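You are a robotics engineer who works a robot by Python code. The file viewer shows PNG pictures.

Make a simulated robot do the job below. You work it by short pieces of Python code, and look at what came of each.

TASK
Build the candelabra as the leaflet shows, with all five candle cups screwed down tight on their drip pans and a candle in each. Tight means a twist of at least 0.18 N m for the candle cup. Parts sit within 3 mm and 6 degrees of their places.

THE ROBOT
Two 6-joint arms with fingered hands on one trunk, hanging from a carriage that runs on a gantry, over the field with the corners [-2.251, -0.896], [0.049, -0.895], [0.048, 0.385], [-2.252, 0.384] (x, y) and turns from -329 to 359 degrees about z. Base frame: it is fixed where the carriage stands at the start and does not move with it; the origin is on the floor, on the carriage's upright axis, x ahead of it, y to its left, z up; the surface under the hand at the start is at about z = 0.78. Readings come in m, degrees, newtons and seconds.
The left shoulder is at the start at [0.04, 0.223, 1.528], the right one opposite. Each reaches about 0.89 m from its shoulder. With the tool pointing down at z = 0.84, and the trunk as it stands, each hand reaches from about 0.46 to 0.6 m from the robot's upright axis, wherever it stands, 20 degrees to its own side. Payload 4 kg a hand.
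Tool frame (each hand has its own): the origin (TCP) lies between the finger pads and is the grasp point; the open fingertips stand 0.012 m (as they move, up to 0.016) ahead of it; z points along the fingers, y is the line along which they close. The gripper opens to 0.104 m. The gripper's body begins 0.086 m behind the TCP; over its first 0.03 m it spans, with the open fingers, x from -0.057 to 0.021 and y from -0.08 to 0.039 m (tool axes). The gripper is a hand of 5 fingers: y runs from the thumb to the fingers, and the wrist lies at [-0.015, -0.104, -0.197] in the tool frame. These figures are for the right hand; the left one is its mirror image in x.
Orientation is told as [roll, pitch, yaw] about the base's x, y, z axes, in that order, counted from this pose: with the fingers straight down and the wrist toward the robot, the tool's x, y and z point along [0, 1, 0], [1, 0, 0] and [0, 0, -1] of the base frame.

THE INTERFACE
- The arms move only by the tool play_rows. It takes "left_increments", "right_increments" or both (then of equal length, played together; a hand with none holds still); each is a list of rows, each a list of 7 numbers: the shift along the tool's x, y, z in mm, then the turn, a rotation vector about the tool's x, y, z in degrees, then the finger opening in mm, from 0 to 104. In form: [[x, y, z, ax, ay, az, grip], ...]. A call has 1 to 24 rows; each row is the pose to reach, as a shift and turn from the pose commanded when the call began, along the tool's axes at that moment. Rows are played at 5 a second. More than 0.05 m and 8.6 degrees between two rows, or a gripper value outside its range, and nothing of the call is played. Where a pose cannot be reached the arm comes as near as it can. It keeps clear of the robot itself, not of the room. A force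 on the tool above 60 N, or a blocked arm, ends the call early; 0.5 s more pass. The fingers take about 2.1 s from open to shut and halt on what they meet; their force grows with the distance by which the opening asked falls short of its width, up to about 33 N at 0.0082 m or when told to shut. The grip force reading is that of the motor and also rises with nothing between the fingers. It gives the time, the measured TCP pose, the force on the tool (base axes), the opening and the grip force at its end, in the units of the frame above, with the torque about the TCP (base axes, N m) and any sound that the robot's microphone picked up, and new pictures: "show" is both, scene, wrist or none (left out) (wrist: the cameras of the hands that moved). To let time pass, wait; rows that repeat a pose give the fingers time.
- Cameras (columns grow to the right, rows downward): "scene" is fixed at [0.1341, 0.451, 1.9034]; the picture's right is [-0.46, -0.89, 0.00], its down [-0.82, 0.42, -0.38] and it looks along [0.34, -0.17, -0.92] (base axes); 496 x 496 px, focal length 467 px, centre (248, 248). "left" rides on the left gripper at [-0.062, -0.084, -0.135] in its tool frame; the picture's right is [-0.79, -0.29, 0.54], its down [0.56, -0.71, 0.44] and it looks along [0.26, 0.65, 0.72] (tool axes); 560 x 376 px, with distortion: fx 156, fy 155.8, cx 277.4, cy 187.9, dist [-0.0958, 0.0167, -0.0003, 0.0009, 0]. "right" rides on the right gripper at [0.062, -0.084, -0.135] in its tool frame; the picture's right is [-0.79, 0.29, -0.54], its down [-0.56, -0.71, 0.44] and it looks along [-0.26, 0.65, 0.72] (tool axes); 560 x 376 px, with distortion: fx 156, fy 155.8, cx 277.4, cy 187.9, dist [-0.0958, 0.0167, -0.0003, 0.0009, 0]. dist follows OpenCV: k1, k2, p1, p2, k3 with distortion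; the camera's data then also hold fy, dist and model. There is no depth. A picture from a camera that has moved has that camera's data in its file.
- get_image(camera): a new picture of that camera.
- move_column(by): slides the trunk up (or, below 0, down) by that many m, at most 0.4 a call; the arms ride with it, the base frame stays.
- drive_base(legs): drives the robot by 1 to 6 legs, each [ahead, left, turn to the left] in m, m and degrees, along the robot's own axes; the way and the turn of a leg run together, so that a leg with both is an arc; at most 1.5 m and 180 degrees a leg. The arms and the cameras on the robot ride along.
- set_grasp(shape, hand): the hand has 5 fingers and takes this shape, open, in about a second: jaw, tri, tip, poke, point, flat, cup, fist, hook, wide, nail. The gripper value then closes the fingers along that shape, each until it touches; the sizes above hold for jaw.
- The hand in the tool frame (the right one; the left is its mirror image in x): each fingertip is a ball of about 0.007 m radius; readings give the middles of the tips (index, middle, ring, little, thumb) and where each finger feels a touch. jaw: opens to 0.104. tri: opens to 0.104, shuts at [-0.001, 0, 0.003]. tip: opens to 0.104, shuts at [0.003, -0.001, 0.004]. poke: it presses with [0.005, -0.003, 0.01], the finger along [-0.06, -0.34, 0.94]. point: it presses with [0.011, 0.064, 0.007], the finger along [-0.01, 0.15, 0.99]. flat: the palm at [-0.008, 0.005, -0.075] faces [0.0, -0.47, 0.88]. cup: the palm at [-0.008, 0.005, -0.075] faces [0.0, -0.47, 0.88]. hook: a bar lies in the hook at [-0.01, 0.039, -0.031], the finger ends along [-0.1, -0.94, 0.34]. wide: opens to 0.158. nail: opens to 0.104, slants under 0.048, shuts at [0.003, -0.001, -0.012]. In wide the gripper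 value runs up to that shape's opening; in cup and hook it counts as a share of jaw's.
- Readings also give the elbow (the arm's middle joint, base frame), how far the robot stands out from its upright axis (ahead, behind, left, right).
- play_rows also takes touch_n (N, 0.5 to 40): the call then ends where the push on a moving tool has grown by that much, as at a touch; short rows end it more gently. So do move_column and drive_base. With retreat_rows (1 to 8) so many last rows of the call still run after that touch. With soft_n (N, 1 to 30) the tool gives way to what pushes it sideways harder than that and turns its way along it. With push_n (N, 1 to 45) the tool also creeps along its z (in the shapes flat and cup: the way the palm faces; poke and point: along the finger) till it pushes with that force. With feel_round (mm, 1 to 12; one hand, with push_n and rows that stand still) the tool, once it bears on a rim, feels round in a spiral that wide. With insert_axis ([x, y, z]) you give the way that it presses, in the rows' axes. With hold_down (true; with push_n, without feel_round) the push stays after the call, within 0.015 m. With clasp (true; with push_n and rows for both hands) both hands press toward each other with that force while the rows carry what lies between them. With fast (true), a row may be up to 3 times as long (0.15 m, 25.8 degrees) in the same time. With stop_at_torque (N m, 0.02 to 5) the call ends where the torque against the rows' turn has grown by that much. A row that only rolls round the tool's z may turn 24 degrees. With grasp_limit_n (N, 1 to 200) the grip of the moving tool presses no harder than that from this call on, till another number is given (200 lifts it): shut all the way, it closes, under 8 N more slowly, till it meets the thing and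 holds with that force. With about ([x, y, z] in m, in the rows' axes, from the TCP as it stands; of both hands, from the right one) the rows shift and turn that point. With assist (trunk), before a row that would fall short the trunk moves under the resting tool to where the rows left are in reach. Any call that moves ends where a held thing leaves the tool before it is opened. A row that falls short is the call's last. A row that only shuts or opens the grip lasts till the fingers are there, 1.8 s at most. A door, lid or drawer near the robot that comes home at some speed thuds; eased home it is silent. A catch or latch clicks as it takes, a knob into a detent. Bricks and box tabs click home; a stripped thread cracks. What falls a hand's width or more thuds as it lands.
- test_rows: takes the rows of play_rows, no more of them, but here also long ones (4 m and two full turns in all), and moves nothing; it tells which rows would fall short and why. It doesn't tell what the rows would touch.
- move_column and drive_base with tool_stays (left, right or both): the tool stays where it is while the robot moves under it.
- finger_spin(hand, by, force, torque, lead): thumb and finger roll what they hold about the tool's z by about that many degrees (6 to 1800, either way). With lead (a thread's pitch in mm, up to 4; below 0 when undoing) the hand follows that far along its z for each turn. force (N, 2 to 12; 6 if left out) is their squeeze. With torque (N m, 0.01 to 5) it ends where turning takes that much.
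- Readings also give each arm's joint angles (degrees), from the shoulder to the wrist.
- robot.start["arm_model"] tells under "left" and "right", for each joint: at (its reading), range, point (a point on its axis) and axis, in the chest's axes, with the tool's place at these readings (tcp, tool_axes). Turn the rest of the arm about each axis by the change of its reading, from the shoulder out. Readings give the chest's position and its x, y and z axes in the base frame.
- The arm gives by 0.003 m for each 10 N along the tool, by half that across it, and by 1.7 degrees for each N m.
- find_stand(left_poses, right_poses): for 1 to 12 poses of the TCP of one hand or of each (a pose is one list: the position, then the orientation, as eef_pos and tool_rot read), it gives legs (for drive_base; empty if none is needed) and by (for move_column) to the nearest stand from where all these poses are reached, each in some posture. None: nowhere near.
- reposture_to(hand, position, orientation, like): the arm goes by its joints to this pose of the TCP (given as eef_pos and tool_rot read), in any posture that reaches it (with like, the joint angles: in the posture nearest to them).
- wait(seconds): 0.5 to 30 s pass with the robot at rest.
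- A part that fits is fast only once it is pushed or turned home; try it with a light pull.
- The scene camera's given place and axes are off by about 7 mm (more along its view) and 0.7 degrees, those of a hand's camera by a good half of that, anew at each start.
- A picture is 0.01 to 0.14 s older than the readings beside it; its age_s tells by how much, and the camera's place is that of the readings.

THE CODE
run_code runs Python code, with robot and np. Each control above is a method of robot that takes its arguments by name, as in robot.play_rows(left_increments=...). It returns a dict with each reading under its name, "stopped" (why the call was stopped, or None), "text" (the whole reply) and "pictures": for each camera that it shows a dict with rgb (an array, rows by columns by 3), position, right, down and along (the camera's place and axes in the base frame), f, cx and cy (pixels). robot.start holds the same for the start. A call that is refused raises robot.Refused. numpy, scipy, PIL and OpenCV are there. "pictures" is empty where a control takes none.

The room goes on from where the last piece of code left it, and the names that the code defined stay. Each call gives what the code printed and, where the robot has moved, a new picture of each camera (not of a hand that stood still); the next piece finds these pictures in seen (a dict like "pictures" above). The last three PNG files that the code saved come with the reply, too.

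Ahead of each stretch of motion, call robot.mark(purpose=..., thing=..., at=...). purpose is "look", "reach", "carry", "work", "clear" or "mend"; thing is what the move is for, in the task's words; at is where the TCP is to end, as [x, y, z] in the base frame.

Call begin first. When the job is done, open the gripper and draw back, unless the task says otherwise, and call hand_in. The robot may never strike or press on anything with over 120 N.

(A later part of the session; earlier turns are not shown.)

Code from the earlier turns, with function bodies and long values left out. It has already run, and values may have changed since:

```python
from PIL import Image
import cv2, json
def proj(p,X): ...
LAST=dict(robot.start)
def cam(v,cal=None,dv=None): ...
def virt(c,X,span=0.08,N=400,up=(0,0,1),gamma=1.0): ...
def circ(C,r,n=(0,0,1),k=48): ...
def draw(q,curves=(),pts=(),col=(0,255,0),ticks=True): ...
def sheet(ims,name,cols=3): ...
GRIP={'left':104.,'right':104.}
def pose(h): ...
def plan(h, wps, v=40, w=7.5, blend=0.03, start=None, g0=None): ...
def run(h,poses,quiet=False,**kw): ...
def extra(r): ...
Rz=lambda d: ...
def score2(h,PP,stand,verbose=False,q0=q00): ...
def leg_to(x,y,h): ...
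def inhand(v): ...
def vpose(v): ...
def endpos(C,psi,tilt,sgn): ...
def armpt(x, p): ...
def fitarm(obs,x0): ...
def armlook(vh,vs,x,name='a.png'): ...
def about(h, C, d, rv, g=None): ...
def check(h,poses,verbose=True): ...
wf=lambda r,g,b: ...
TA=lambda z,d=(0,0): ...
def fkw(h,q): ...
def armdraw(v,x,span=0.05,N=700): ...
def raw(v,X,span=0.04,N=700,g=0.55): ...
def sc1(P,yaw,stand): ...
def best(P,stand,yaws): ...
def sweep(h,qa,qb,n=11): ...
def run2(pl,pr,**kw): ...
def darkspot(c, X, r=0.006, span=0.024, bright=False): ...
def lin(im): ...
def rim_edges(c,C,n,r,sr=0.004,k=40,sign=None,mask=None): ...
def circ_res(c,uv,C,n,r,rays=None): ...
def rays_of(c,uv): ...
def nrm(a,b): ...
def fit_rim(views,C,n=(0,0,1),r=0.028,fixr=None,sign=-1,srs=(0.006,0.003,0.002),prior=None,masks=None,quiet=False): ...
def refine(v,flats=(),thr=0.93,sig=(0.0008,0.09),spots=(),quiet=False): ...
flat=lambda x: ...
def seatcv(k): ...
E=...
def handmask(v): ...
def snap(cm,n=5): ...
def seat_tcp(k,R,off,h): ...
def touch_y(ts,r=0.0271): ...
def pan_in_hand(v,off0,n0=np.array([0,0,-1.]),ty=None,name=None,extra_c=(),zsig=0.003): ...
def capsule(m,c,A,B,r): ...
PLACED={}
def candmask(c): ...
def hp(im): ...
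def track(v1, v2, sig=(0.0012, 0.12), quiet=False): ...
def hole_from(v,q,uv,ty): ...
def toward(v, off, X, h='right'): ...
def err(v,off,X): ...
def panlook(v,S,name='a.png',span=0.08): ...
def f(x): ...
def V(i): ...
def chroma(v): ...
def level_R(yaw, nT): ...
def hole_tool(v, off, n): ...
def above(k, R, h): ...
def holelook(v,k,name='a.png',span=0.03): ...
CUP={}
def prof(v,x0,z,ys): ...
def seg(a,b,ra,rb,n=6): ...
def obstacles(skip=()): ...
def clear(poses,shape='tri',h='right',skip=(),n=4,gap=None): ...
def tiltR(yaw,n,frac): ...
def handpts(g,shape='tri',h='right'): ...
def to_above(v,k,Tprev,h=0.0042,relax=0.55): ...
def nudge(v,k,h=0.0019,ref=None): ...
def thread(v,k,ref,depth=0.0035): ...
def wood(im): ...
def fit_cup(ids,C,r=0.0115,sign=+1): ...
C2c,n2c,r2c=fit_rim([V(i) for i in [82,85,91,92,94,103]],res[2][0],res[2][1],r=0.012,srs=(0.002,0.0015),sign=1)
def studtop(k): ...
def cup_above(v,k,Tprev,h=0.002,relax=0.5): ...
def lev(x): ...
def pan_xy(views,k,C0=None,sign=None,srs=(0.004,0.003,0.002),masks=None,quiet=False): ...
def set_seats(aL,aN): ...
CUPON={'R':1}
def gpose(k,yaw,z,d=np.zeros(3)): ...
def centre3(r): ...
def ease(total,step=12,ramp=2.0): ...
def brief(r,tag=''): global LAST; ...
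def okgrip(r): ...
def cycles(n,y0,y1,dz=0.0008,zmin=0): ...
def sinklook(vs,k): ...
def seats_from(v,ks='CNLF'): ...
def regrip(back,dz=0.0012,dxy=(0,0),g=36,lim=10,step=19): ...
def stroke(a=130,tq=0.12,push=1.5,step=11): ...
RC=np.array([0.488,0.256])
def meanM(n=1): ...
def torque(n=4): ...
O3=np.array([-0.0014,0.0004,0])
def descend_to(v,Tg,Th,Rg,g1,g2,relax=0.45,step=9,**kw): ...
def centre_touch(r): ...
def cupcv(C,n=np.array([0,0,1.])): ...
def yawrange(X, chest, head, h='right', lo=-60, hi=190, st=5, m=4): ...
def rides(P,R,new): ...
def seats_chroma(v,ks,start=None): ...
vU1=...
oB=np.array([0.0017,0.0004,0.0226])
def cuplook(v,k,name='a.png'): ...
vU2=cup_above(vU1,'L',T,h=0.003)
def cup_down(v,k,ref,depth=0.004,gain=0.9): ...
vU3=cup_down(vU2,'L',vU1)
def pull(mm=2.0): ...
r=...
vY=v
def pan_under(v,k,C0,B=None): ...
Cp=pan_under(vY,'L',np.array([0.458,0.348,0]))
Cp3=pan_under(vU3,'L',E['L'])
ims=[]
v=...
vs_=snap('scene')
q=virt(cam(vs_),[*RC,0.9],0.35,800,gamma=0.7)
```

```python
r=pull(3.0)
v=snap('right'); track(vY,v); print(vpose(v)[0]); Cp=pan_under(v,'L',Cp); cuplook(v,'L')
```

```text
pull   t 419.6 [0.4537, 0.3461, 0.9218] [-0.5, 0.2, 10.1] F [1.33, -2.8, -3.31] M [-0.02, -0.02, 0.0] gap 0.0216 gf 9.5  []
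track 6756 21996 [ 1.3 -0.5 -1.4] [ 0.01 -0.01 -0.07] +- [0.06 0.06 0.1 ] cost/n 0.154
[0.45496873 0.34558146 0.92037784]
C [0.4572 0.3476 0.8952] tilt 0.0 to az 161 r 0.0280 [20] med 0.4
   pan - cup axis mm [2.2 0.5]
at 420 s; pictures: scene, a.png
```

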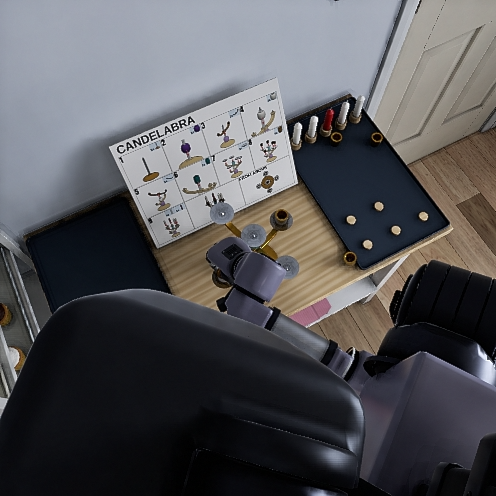

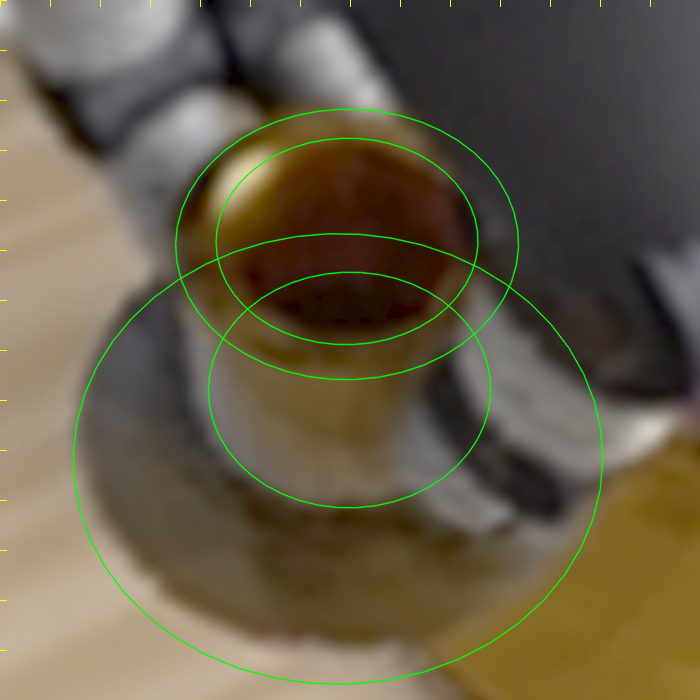

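```python
def cycles(n,y0,y1,dz=0.0012,first=None,lim=13,tq=0.10):
    tot=0
    for i in range(n):
        yaw=LAST['right_tool_rot'][2]; f=first if (i==0 and first is not None) else (0,0,dz)
        r=regrip(y0-yaw,dz=f[2],dxy=f[:2],lim=lim)
        if not okgrip(r): print('grip not ok'); return tot,'grip'
        r=stroke(y0-y1,tq=tq); tot+=y0-r['right_tool_rot'][2]
        if r['stopped']: return tot,'stopped'
        if np.hypot(*r['right_mean force'][:2])>5: return tot,'side force'
    return tot,'go on'
AB=[0.0003,0.0004,0]
res_=cycles(4,122,10,first=(-0.0005,0.0,-0.0035)); print(res_)
v=snap('right'); track(vY,v); print(vpose(v)[0]); cuplook(v,'L')
```

```text
regrip t 424.3 [0.4549, 0.3474, 0.9194] [0.1, 0.2, 121.8] F [-0.28, 0.21, 0.19] M [0.0, 0.0, 0.01] gap 0.0238 gf 12.7  []
      [[0.0051, 0.015, 0.0042], [-0.0078, 0.0145, 0.0039], None, None, [-0.0001, -0.0128, 0.0025]]
turn   t 427.5 [0.455, 0.3484, 0.9194] [-0.1, 0.1, 9.7] F [-0.89, 2.66, 1.62] M [0.0, 0.0, 0.01] gap 0.0232 gf 13.3  []
      [[0.0056, 0.015, 0.0045], [-0.0072, 0.014, 0.004], None, None, [0.0007, -0.0127, 0.0023]]
regrip t 432.8 [0.4549, 0.3455, 0.9195] [-0.1, 0.3, 122.5] F [-0.2, 0.55, 0.22] M [0.01, 0.03, 0.0] gap 0.0243 gf 10.2  []
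      [[0.0041, 0.0164, 0.0041], [-0.0069, 0.0144, 0.0041], None, None, [-0.0005, -0.0126, 0.0022]]
turn   t 436.0 [0.4538, 0.3484, 0.9179] [-0.1, -0.2, 9.9] F [-1.29, 3.95, 1.33] M [0.02, 0.0, 0.02] gap 0.0248 gf 12.8  []
      [[0.0052, 0.0158, 0.003], [-0.0066, 0.014, 0.0026], None, None, [0.0007, -0.013, 0.0022]]
regrip t 441.4 [0.4545, 0.348, 0.9182] [0.3, 0.2, 122.3] F [-0.45, 0.51, 0.43] M [0.03, 0.0, -0.01] gap 0.0243 gf 9.0  []
      [[0.0035, 0.014, 0.0041], [-0.0076, 0.0135, 0.0043], None, None, [-0.0001, -0.0139, 0.001]]
turn   t 444.5 [0.4533, 0.3476, 0.918] [0.0, 0.0, 10.0] F [-1.23, 4.45, 1.67] M [0.02, 0.0, 0.05] gap 0.0232 gf 12.9  []
      [[0.005, 0.0144, 0.0043], [-0.0079, 0.0141, 0.0031], None, None, [-0.0003, -0.0141, 0.0016]]
regrip t 449.6 [0.4543, 0.3481, 0.9199] [-0.1, 0.3, 122.5] F [-0.65, 0.72, -0.02] M [0.01, 0.01, 0.01] gap 0.0224 gf 10.0  []
      [[0.0052, 0.0147, 0.0042], [-0.0075, 0.0137, 0.0043], None, None, [-0.0012, -0.0133, 0.0025]]
turn   t 452.8 [0.4536, 0.3475, 0.919] [-0.1, 0.1, 10.1] F [-1.06, 3.59, 1.5] M [-0.01, -0.03, 0.08] gap 0.0197 gf 12.8  []
      [[0.0051, 0.0151, 0.004], [-0.0075, 0.014, 0.0044], None, None, [0.0, -0.0139, 0.0028]]
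(448.29999999999995, 'go on')
track 6796 21960 [ 0.2 -0.9 -0.3] [-0.11  0.11 -0.09] +- [0.06 0.06 0.09] cost/n 0.183
[0.45384247 0.34656849 0.91869264]
at 453 s; pictures: scene, a.png
```

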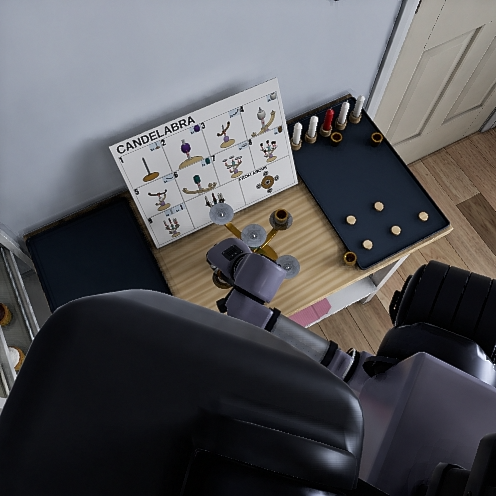

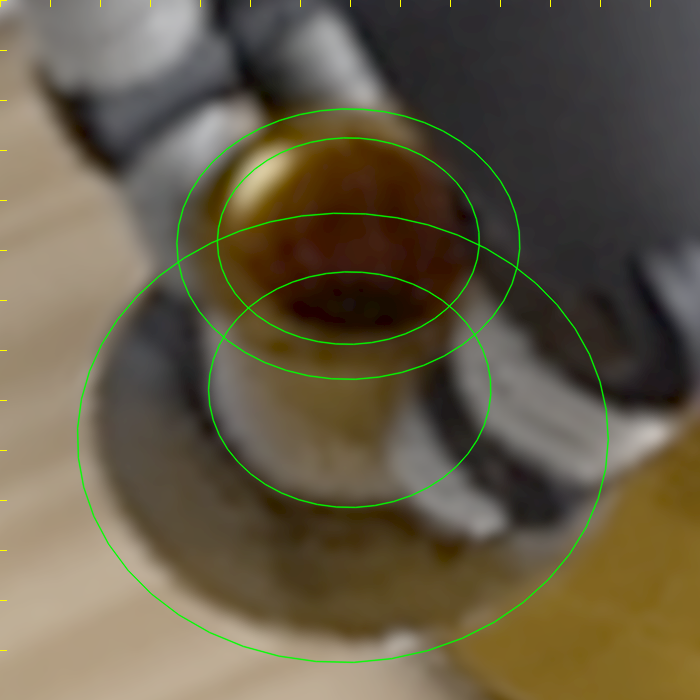

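```python
AB=[-0.0012,0.0008,0]
res_=cycles(5,122,10,dz=0.0008,first=(0.0003,0.0027,0.0)); print(res_)
v=snap('right'); refine(v); print(vpose(v)[0]); cuplook(v,'L')
```

```text
regrip t 458.3 [0.4537, 0.3465, 0.9195] [-0.1, 0.4, 122.3] F [-0.96, 0.97, 0.2] M [0.04, 0.04, -0.06] gap 0.023 gf 8.9  []
      [[0.0058, 0.0137, 0.0037], [-0.007, 0.0135, 0.0026], None, None, [-0.0009, -0.0134, 0.0034]]
turn   t 461.6 [0.4548, 0.3478, 0.917] [-0.3, -0.3, 10.3] F [0.09, -0.89, 1.41] M [0.02, -0.01, 0.02] gap 0.0216 gf 9.4  []
      [[0.0047, 0.0138, 0.0054], [-0.0068, 0.0141, 0.0024], None, None, [-0.0007, -0.0147, 0.0034]]
regrip t 466.4 [0.4538, 0.347, 0.9179] [0.2, 0.3, 121.9] F [-0.16, 0.03, 0.25] M [0.0, 0.03, -0.02] gap 0.0247 gf 8.8  []
      [[0.0047, 0.0129, 0.0025], [-0.0086, 0.0135, 0.0039], None, None, [-0.001, -0.0138, 0.0021]]
turn   t 469.6 [0.4529, 0.3485, 0.9167] [0.1, -0.1, 9.8] F [-0.42, 1.16, 1.4] M [0.0, 0.0, 0.03] gap 0.0245 gf 12.6  []
      [[0.0051, 0.0132, 0.0033], [-0.0087, 0.0137, 0.0028], None, None, [-0.0014, -0.0144, 0.0022]]
regrip t 474.4 [0.4521, 0.3477, 0.9182] [0.3, 0.2, 122.1] F [-0.16, 0.1, 0.15] M [0.02, 0.02, -0.02] gap 0.0213 gf 12.8  []
      [[0.0056, 0.0131, 0.0044], [-0.0096, 0.0125, 0.0042], None, None, [-0.0013, -0.0142, 0.0037]]
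turn   t 477.6 [0.4535, 0.3515, 0.9159] [0.0, -0.1, 10.0] F [-0.45, 0.28, 1.4] M [0.01, -0.03, 0.03] gap 0.0207 gf 13.0  []
      [[0.0046, 0.0131, 0.0034], [-0.0095, 0.0138, 0.0043], None, None, [-0.0006, -0.0142, 0.0033]]
regrip t 482.3 [0.4534, 0.3465, 0.9161] [0.2, 0.2, 122.0] F [-0.21, 0.17, 0.05] M [0.01, 0.02, -0.02] gap 0.0229 gf 9.1  []
      [[0.0049, 0.0125, 0.0038], [-0.0082, 0.0136, 0.0049], None, None, [-0.0006, -0.0144, 0.0027]]
turn   t 485.5 [0.4531, 0.3504, 0.914] [-0.1, -0.1, 9.8] F [0.17, 0.68, 1.83] M [0.0, 0.02, 0.03] gap 0.0225 gf 13.1  []
      [[0.0048, 0.0129, 0.0027], [-0.0086, 0.0132, 0.0042], None, None, [-0.0008, -0.014, 0.0024]]
regrip t 490.4 [0.4544, 0.3475, 0.9128] [0.1, 0.1, 122.0] F [0.09, -0.06, 0.01] M [-0.01, 0.01, 0.01] gap 0.0228 gf 13.2  []
      [[0.0051, 0.0132, 0.0042], [-0.0089, 0.0121, 0.0036], None, None, [-0.0008, -0.0148, 0.0029]]
turn   t 494.3 [0.4534, 0.3512, 0.9124] [-0.3, 0.3, 10.3] F [1.04, -0.01, 1.58] M [0.01, -0.07, 0.09] gap 0.0218 gf 12.8  []
      [[0.0061, 0.0123, 0.0038], [-0.0091, 0.0123, 0.0038], None, None, [-0.0025, -0.015, 0.0024]]
(559.8, 'go on')
refined 16 [ 0.9 -1.  -0.1] [-0.01  0.02 -0.04] rms 0.08
[0.45431988 0.35021144 0.91234532]
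at 494 s; pictures: scene, right, a.png
```

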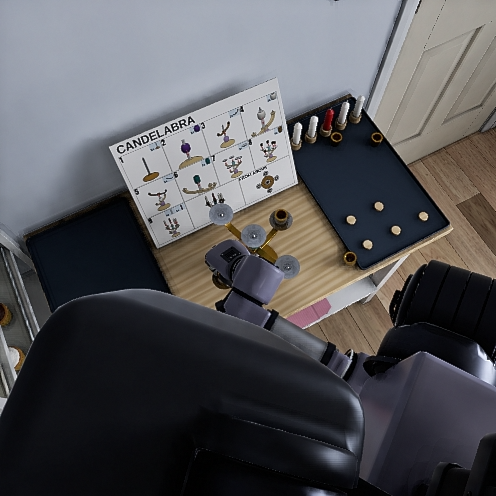

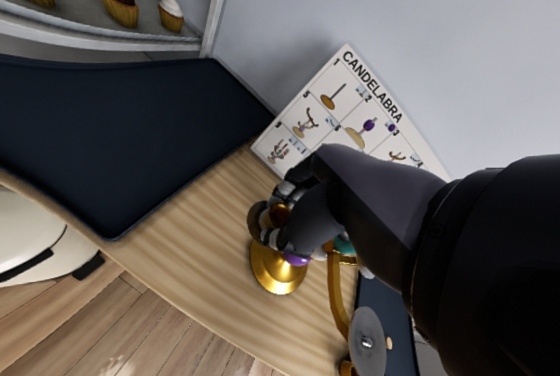

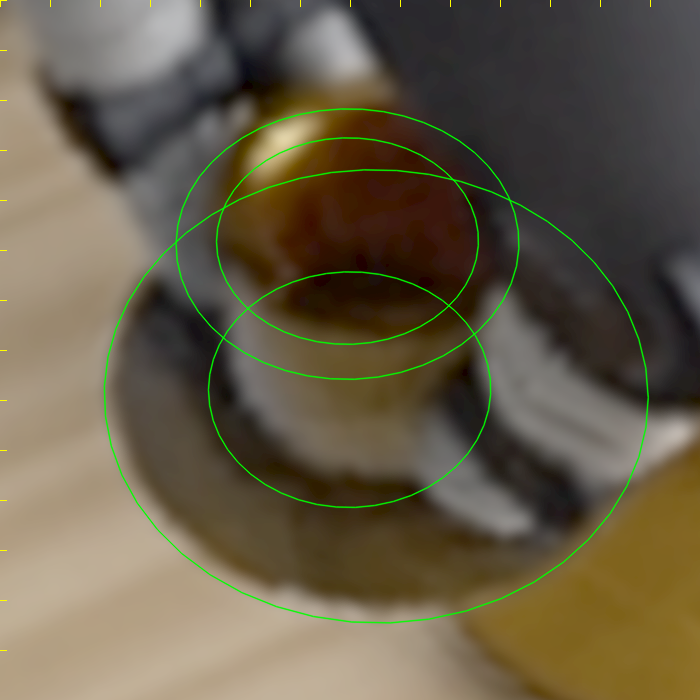

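```python
def final_turn(a=100,tq=0.2,step=5,push=None):
    rows=[[0,0,0,0,0,round(x,2),0] for x in ease(a,step,1.5)][:23]; rows+=[rows[-1]]
    kw={} if push is None else {'push_n':push}
    r=robot.play_rows(right_increments=rows,show='none',stop_at_torque=tq,about=AB,**kw); brief(r,'final '); print('     ',r.get('right_touch')); extra(r); return r
def mz(n=4):
    M=[];F=[]
    for i in range(n):
        r=robot.wait(seconds=0.5); M.append(r['right_moment'][2]); F.append(r['right_mean force'])
    global LAST; LAST=r; F=np.mean(F,0); P,R=pose('right'); c=R@np.r_[centre_touch(r)[0]/1e3,0]
    t=np.mean(M)-np.cross(c,F)[2]; print('twist about the cup %.3f'%t,M,'F',np.round(F,1)); return t
r=regrip(112,dz=0.003,lim=18)
if okgrip(r):
    r=final_turn(105); t=mz(3)
```

```text
regrip t 498.9 [0.453, 0.3476, 0.9145] [0.0, 0.3, 122.4] F [-0.14, 0.12, 0.19] M [0.01, 0.02, 0.0] gap 0.0229 gf 12.9  []
      [[0.0043, 0.0133, 0.0031], [-0.0082, 0.0123, 0.0045], None, None, [-0.0005, -0.0149, 0.0037]]
final  t 502.5 [0.4534, 0.3511, 0.9156] [-0.3, 0.0, 84.0] F [1.8, 0.1, 0.2] M [-0.03, 0.0, 0.19] gap 0.0224 gf 18.1 stopped in row 10 (right hand): the torque grew by the amount asked; the commanded pose is []
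      [[0.0045, 0.0112, 0.0033], [-0.0091, 0.0127, 0.0041], None, None, [0.0, -0.015, 0.0024]]
   > right_touch: [[0.0045, 0.0112, 0.0033], [-0.0091, 0.0127, 0.0041], -, -, [0.0, -0.015, 0.0024]]
   > right joints allow a turn about the tool's z of: [100.0, -60.0]
   > stopped in row 10 (right hand): the torque grew by the amount asked; the commanded pose is now the measured one
twist about the cup 0.175 [0.19, 0.2, 0.15] F [1.1 1.  0. ]
at 504 s; pictures: scene, right
```

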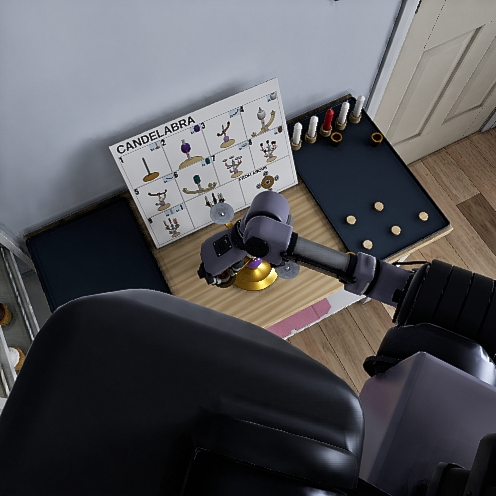

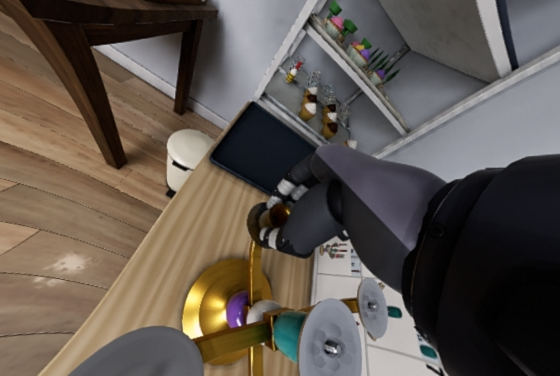

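```python
def more(a,tq=0.11):
    rows=[[0,0,0,0,0,round(x,2),0] for x in np.arange(2,a+0.1,2)]; rows+=[rows[-1]]
    r=robot.play_rows(right_increments=rows,show='none',stop_at_torque=tq,about=AB); brief(r,'more  '); print('     ',r.get('right_touch')); extra(r); return r
r=more(14); t=mz(3)
```

```text
more   t 506.7 [0.4519, 0.3497, 0.9169] [0.0, -0.3, 69.9] F [1.8, 1.7, 0.5] M [0.05, -0.01, 0.23] gap 0.0214 gf 17.9  []
      [[0.0038, 0.0118, 0.003], [-0.0081, 0.0151, 0.0042], None, None, [0.0001, -0.0136, 0.0019]]
   > right_touch: [[0.0038, 0.0118, 0.003], [-0.0081, 0.0151, 0.0042], -, -, [0.0001, -0.0136, 0.0019]]
   > right joints allow a turn about the tool's z of: [90.0, -80.0]
twist about the cup 0.024 [0.07, 0.04, 0.02] F [-1.1  3.3  0. ]
at 508 s; pictures: scene, right
```

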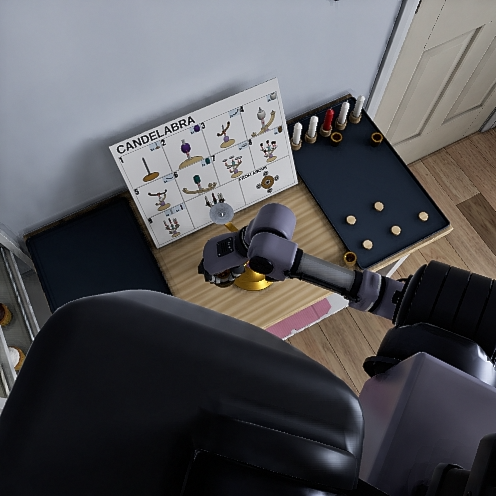

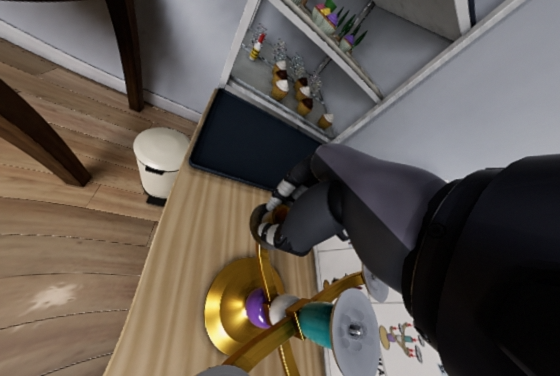

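```python
print(LAST['text'][-1100:]); print([k for k in LAST.keys()])
v=snap('right'); vL9=v; refine(v); Pv,Rv=vpose(v); print(Pv); G=seats_from(v,'CF')
q=virt(cam(v),E['L']+[0,0,0.025],0.09,800,gamma=0.55); Image.fromarray(draw(q,cupcv(E['L']+[0,0,0.0368])+[circ(E['L']+[0,0,0.0075],0.028)])).save('a.png')
vs_=snap('scene'); q=virt(cam(vs_),[*RC,0.9],0.35,800,gamma=0.7); Image.fromarray(draw(q,[circ(E[k]+[0,0,0.0075],0.028) for k in E]+[circ(E['R']+[0,0,0.037],0.0157)])).save('b.png')
```

```text
ips: [[-0.0083, 0.03, 0.004], [0.0105, 0.0312, 0.0046], [0.0267, -0.0069, -0.0552], [0.0419, -0.0105, -0.0612], [-0.0003, -0.0325, 0.0031]]
left_joint angles: [-27.1, 8.5, 0.0, 121.9, 7.7, -57.5, 0.0]
left_elbow: [-0.2576, 0.5564, 1.1159]
right_eef_pos: [0.4521, 0.3506, 0.9165]
right_tool_rot: [0.0, -0.3, 69.6]
right_force: [-1.4, 4.2, 0.1]
right_mean force: [-1.62, 3.77, 0.3]
right_moment: [0.04, -0.03, 0.02]
right_finger_gap: 0.0203
right_grasp_force: 17.6
right_shape: tri
right_fingertips: [[0.0064, 0.0145, 0.0031], [-0.0094, 0.019, 0.0039], [-0.0271, -0.0051, -0.0661], [-0.0431, -0.0065, -0.0712], [0.0032, -0.0169, 0.0024]]
right_touch: [[0.0036, 0.01, 0.0032], [-0.0091, 0.0144, 0.0035], -, -, [0.0008, -0.0122, 0.0021]]
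right_joint angles: [-15.5, 21.4, 0.0, 115.5, 37.9, -65.0, -28.7]
right_elbow: [0.1537, 0.0853, 1.1141]
trunk travel left (down, up): [-0.685, 0.115]
robot x, y, heading: [-0.0297, 0.3755, 34.3]
stands out: [0.437, 0.149, 0.355, 0.414]
chest position: [-0.0289, 0.3798, 1.432]
chest axes: [[0.8256, 0.5642, 0.0001], [-0.5642, 0.8256, 0.0006], [0.0002, -0.0005, 1.0]]
['stopped', 'text', 'time_s', 'left_eef_pos', 'left_tool_rot', 'left_force', 'left_mean force', 'left_moment', 'left_finger_gap', 'left_grasp_force', 'left_shape', 'left_fingertips', 'left_joint angles', 'left_elbow', 'right_eef_pos', 'right_tool_rot', 'right_force', 'right_mean force', 'right_moment', 'right_finger_gap', 'right_grasp_force', 'right_shape', 'right_fingertips', 'right_touch', 'right_joint angles', 'right_elbow', 'trunk travel left (down, up)', 'robot x, y, heading', 'stands out', 'chest position', 'chest axes', 'pictures']
[0.4521 0.3506 0.9165]
C [0.489  0.2545 0.9697] tilt 0.0 to az 14 r 0.0280 [26] med 0.59
C [0.5807 0.2878 0.9431] tilt 0.0 to az 111 r 0.0280 [16] med 0.7
at 508 s; pictures: a.png, b.png
```

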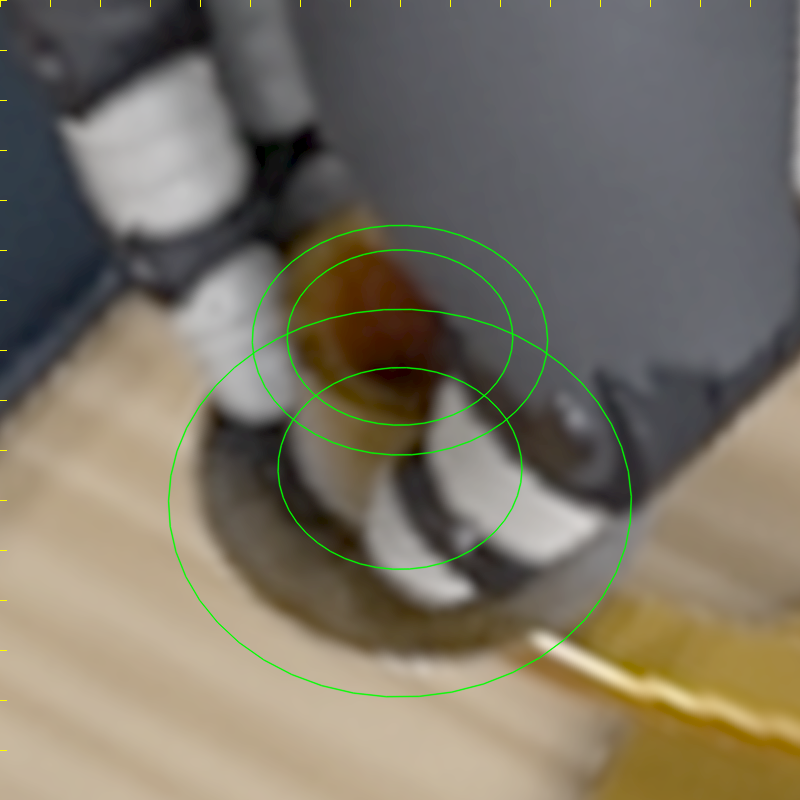

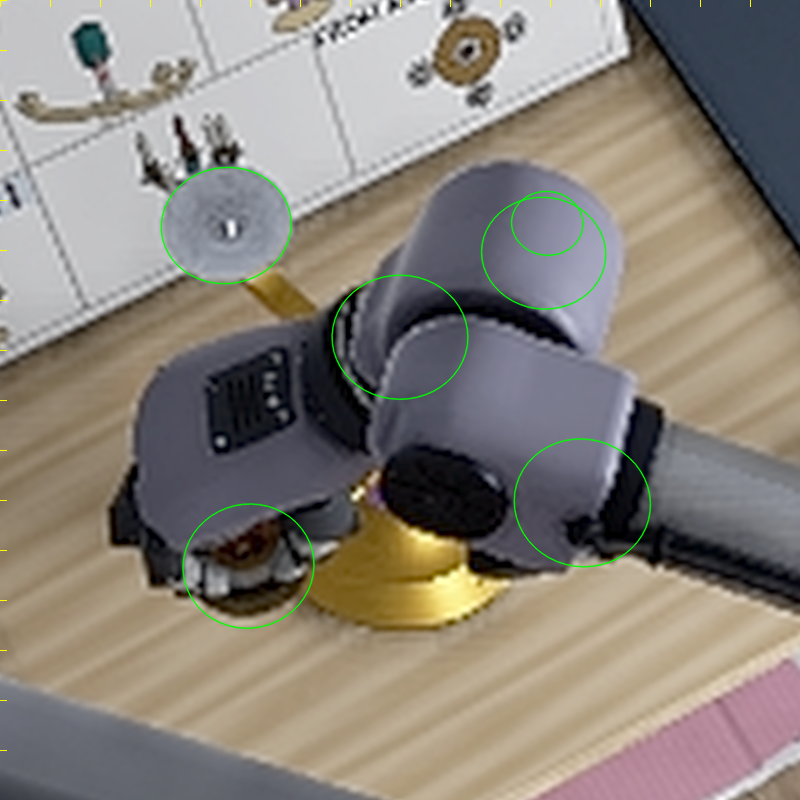

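```python
P,R=pose('right'); d=R.T@np.array([0.0048,0.0,-0.0008])*1000
rows=[[0,0,0,0,0,0,36],[*d,0,0,-5,36]]+[[*d,0,0,-a,36] for a in (14,22,26,26,26)]
r=robot.play_rows(right_increments=[[round(float(x),3) for x in w] for w in rows],show='none'); GRIP['right']=36; brief(r)
def centrelook(X,name='a.png'):
    v=snap('right'); refine(v); Pv,Rv=vpose(v); X=np.array(X); print(Pv,'drawn cup in tool',np.round(Rv.T@(X-Pv)*1e3,1))
    q=virt(cam(v),X-[0,0,0.01],0.08,800,gamma=0.55); Image.fromarray(draw(q,cupcv(X)+[circ(X-[0,0,0.0295],0.028)])).save(name); return v,q
v,q=centrelook([0.4588,0.3497,0.9247])
```

```text
t 511.0 [0.4572, 0.3499, 0.9154] [-0.5, -0.1, 95.5] F [-0.35, 0.25, -0.56] M [-0.01, 0.01, 0.01] gap 0.0349 gf 0.1  []
refined 2 [ 0.3 -0.3  0.1] [-0.   -0.01 -0.02] rms 0.04
[0.45752446 0.34959575 0.9155418 ] drawn cup in tool [-1.4 -0.  -9.1]
at 511 s; pictures: scene, right, a.png
```

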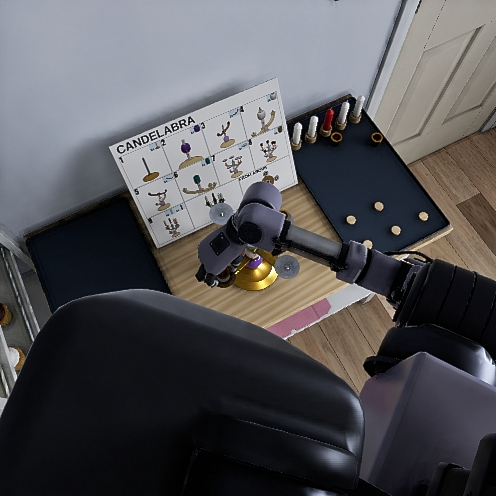

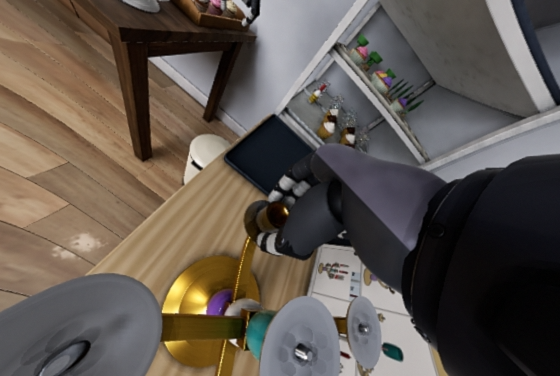

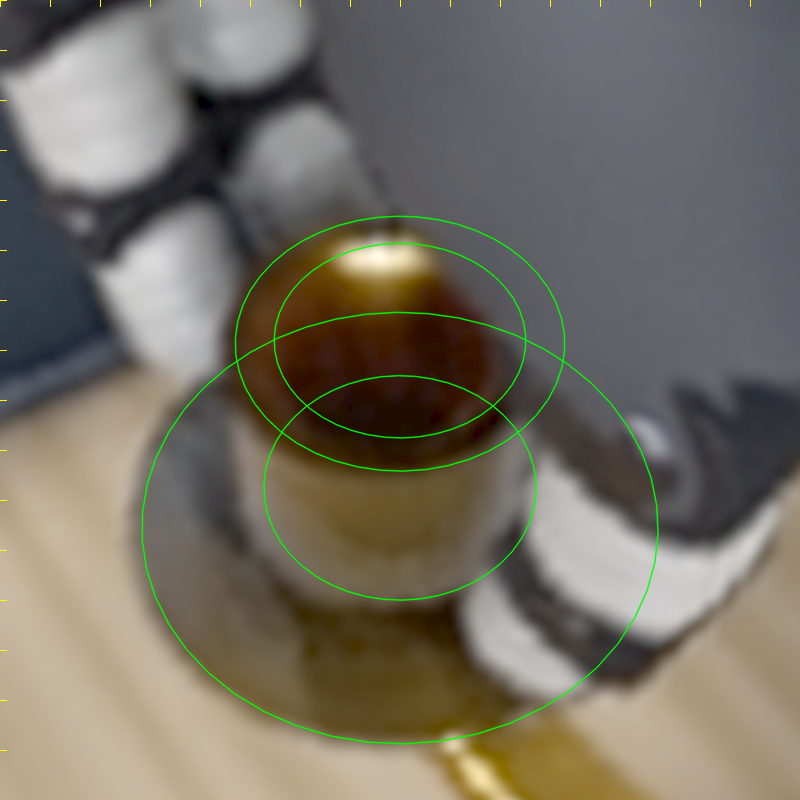

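```python
P,R=pose('right')
r=run('right',[(P,R,0)]*3,grasp_limit_n=21,quiet=True); brief(r)
AB=[-0.0003,0.0003,0]
if okgrip(r):
    r=final_turn(42,tq=0.26,step=3); t=mz(2)
```

```text
> left_mean force: [-0.42, 0.09, 0.08]
   > right_mean force: [0.11, 0.6, 0.08]
   > right_touch: [[0.0058, 0.0128, 0.0045], [-0.0077, 0.0108, 0.0022], -, -, [0.0008, -0.015, 0.0024]]
   > right joints allow a turn about the tool's z of: [120.0, -50.0]
 t 512.5 [0.4573, 0.35, 0.9152] [-0.4, -0.1, 95.4] F [0.11, 0.6, 0.08] M [0.0, -0.02, -0.02] gap 0.0211 gf 14.9  []
final  t 516.1 [0.457, 0.3506, 0.9154] [0.2, -0.3, 71.4] F [1.0, 0.9, 0.9] M [0.01, -0.02, 0.21] gap 0.0189 gf 21.0 stopped in row 10 (right hand): the torque grew by the amount asked; the commanded pose is []
      [[0.0043, 0.0125, 0.0036], [-0.0072, 0.0143, 0.004], None, None, [-0.0005, -0.0145, 0.0021]]
   > right_touch: [[0.0043, 0.0125, 0.0036], [-0.0072, 0.0143, 0.004], -, -, [-0.0005, -0.0145, 0.0021]]
   > right joints allow a turn about the tool's z of: [100.0, -80.0]
   > stopped in row 10 (right hand): the torque grew by the amount asked; the commanded pose is now the measured one
twist about the cup 0.244 [0.24, 0.25] F [0.2 0.5 0.1]
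at 517 s; pictures: scene, right
```

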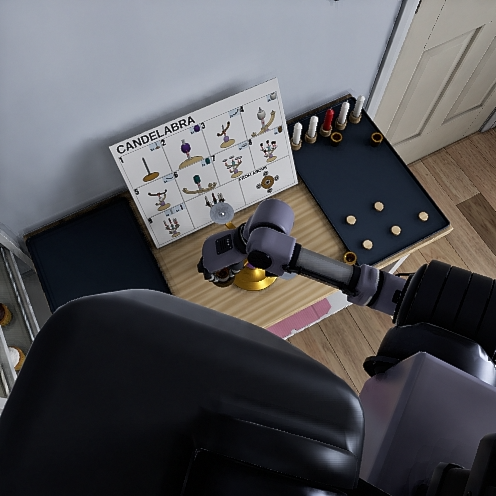

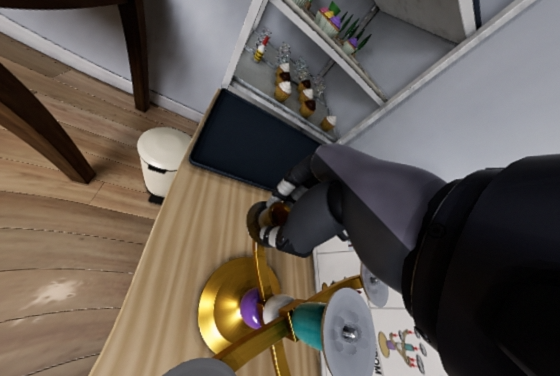

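```python
robot.mark(purpose='clear',thing='second candle cup',at=[0.457,0.35,0.99])
CUPON['L']=1; CUP.pop(1,None); HELD=[]; PLACED['L']=PLACED['R']=0.037
P,R=pose('right')
ps=[(P,R,34),(P+[0,0,0.002],R,44),(P+[0,0,0.012],R,48),(P+[0,0,0.03],R,48),(P+[0,0.001,0.055],R,48),(P+[0.002,0.0,0.07],R,48)]
r=run('right',ps,grasp_limit_n=20,quiet=True); brief(r)
v=snap('right'); vL10=v; refine(v); G=seats_chroma(v,'CN')
set_seats(107.5,199.5)
q=virt(cam(v),E['L']+[0,0,0.02],0.09,600,gamma=0.6); Image.fromarray(draw(q,cupcv(E['L']+[0,0,0.0368])+[circ(E['L']+[0,0,0.0075],0.028)])).save('a.png')
for yaw in (0,8,16):
    Rg=tiltR(yaw,n2c,1); Tg=CUP[2]-Rg@(O3+[0,0,-0.0075]); Th=Tg-Rg[:,2]*0.025
    ps=plan('right',[([0.48,0.31,1.01],[0,0,60],48),([0.485,0.19,1.005],[0,0,35],48),([0.44,0.085,0.94],[0,0,15],48),([0.385,0.048,0.865],Rg,47),(Th,Rg,46)],34,7,0.025)
    print(yaw,end=' '); check('right',ps); clear(ps,n=3); clear([(Tg,Rg,38)],skip=('c2',),n=2)
```

```text
> right joints allow a turn about the tool's z of: [80.0, -70.0]
 t 519.6 [0.4585, 0.3509, 0.9862] [0.3, -0.2, 71.0] F [-0.1, -0.1, 0.4] M [-0.03, -0.01, 0.0] gap 0.0461 gf 0.0  []
refined 6 [1.5 0.9 0.1] [ 0.01 -0.03  0.08] rms 0.17
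C [0.4878 0.2564 0.9702] tilt 0.0 to az 80 r 0.0280 [21] med 0.19
C [0.3978 0.2212 0.944 ] tilt 0.0 to az -5 r 0.0280 [20] med 0.43
0 check n=15 margin 1 maxdq 62 min|q6| 18 q2 32..83 rack 0.50 err 0.3320 [-51.  32.   0.  96. -35. -36.  86.]
clear: ['c2 13 @14 [0, -30, 3]', 'stem 24 @4 [9, 31, 4]', 'panC 26 @5 [9, 31, 4]']
clear: ['trayrim 6 @0 [-10, 26, 4]', 'panN 89 @0 [66, -94, -146]']
8 check n=15 margin 1 maxdq 60 min|q6| 18 q2 32..83 rack 0.50 err 0.3141 [-53.  34.   0.  96. -35. -30.  83.]
clear: ['c2 13 @14 [9, 30, 4]', 'stem 24 @4 [9, 31, 4]', 'panC 26 @5 [9, 31, 4]']
clear: ['trayrim 8 @0 [-10, 26, 4]', 'panN 104 @0 [66, -94, -146]']
16 check n=15 margin 0 maxdq 73 min|q6| 16 q2 32..98 rack 0.50 err 0.2739 [-54.  37.   0.  95. -35. -24.  79.]
clear: ['c2 13 @14 [9, 30, 4]', 'stem 24 @4 [9, 31, 4]', 'panC 26 @5 [9, 31, 4]']
clear: ['trayrim 7 @0 [0, -26, 3]', 'panR 110 @0 [0, 17, -100]']
at 520 s; pictures: scene, right, a.png
```

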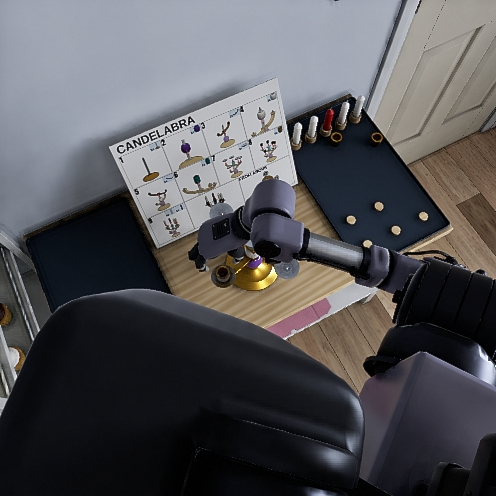

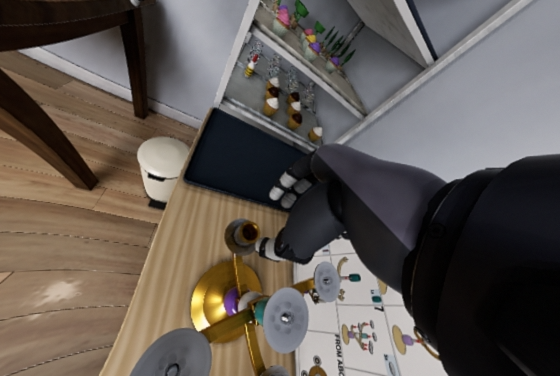

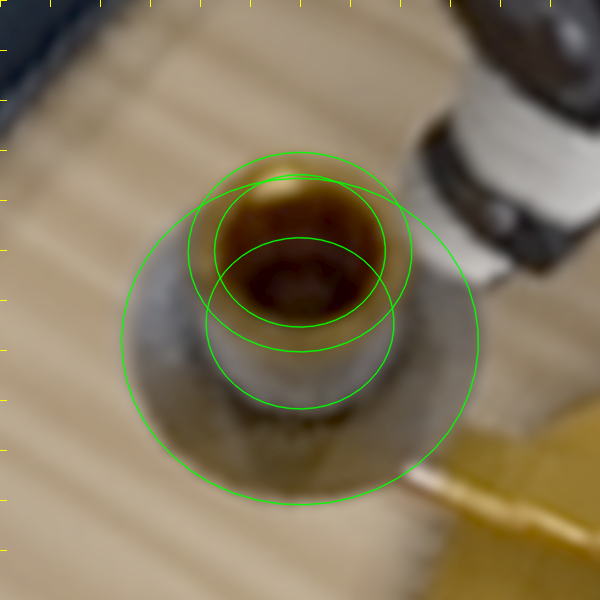

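```python
vsn=snap('scene')
ids=[109,110,113,114,115,117,99,102,82]
ims=[]
for i in [109,110,117,99,82]:
    q=virt(cam(V(i)),[0.74,-0.12,0.83],0.30,600,gamma=0.6); ims.append(draw(q)); 
q=virt(cam(vsn),[0.74,-0.12,0.83],0.34,600,gamma=0.6); ims.append(draw(q))
sheet(ims,'a.png',3)
```

```text
at 520 s; pictures: a.png
```

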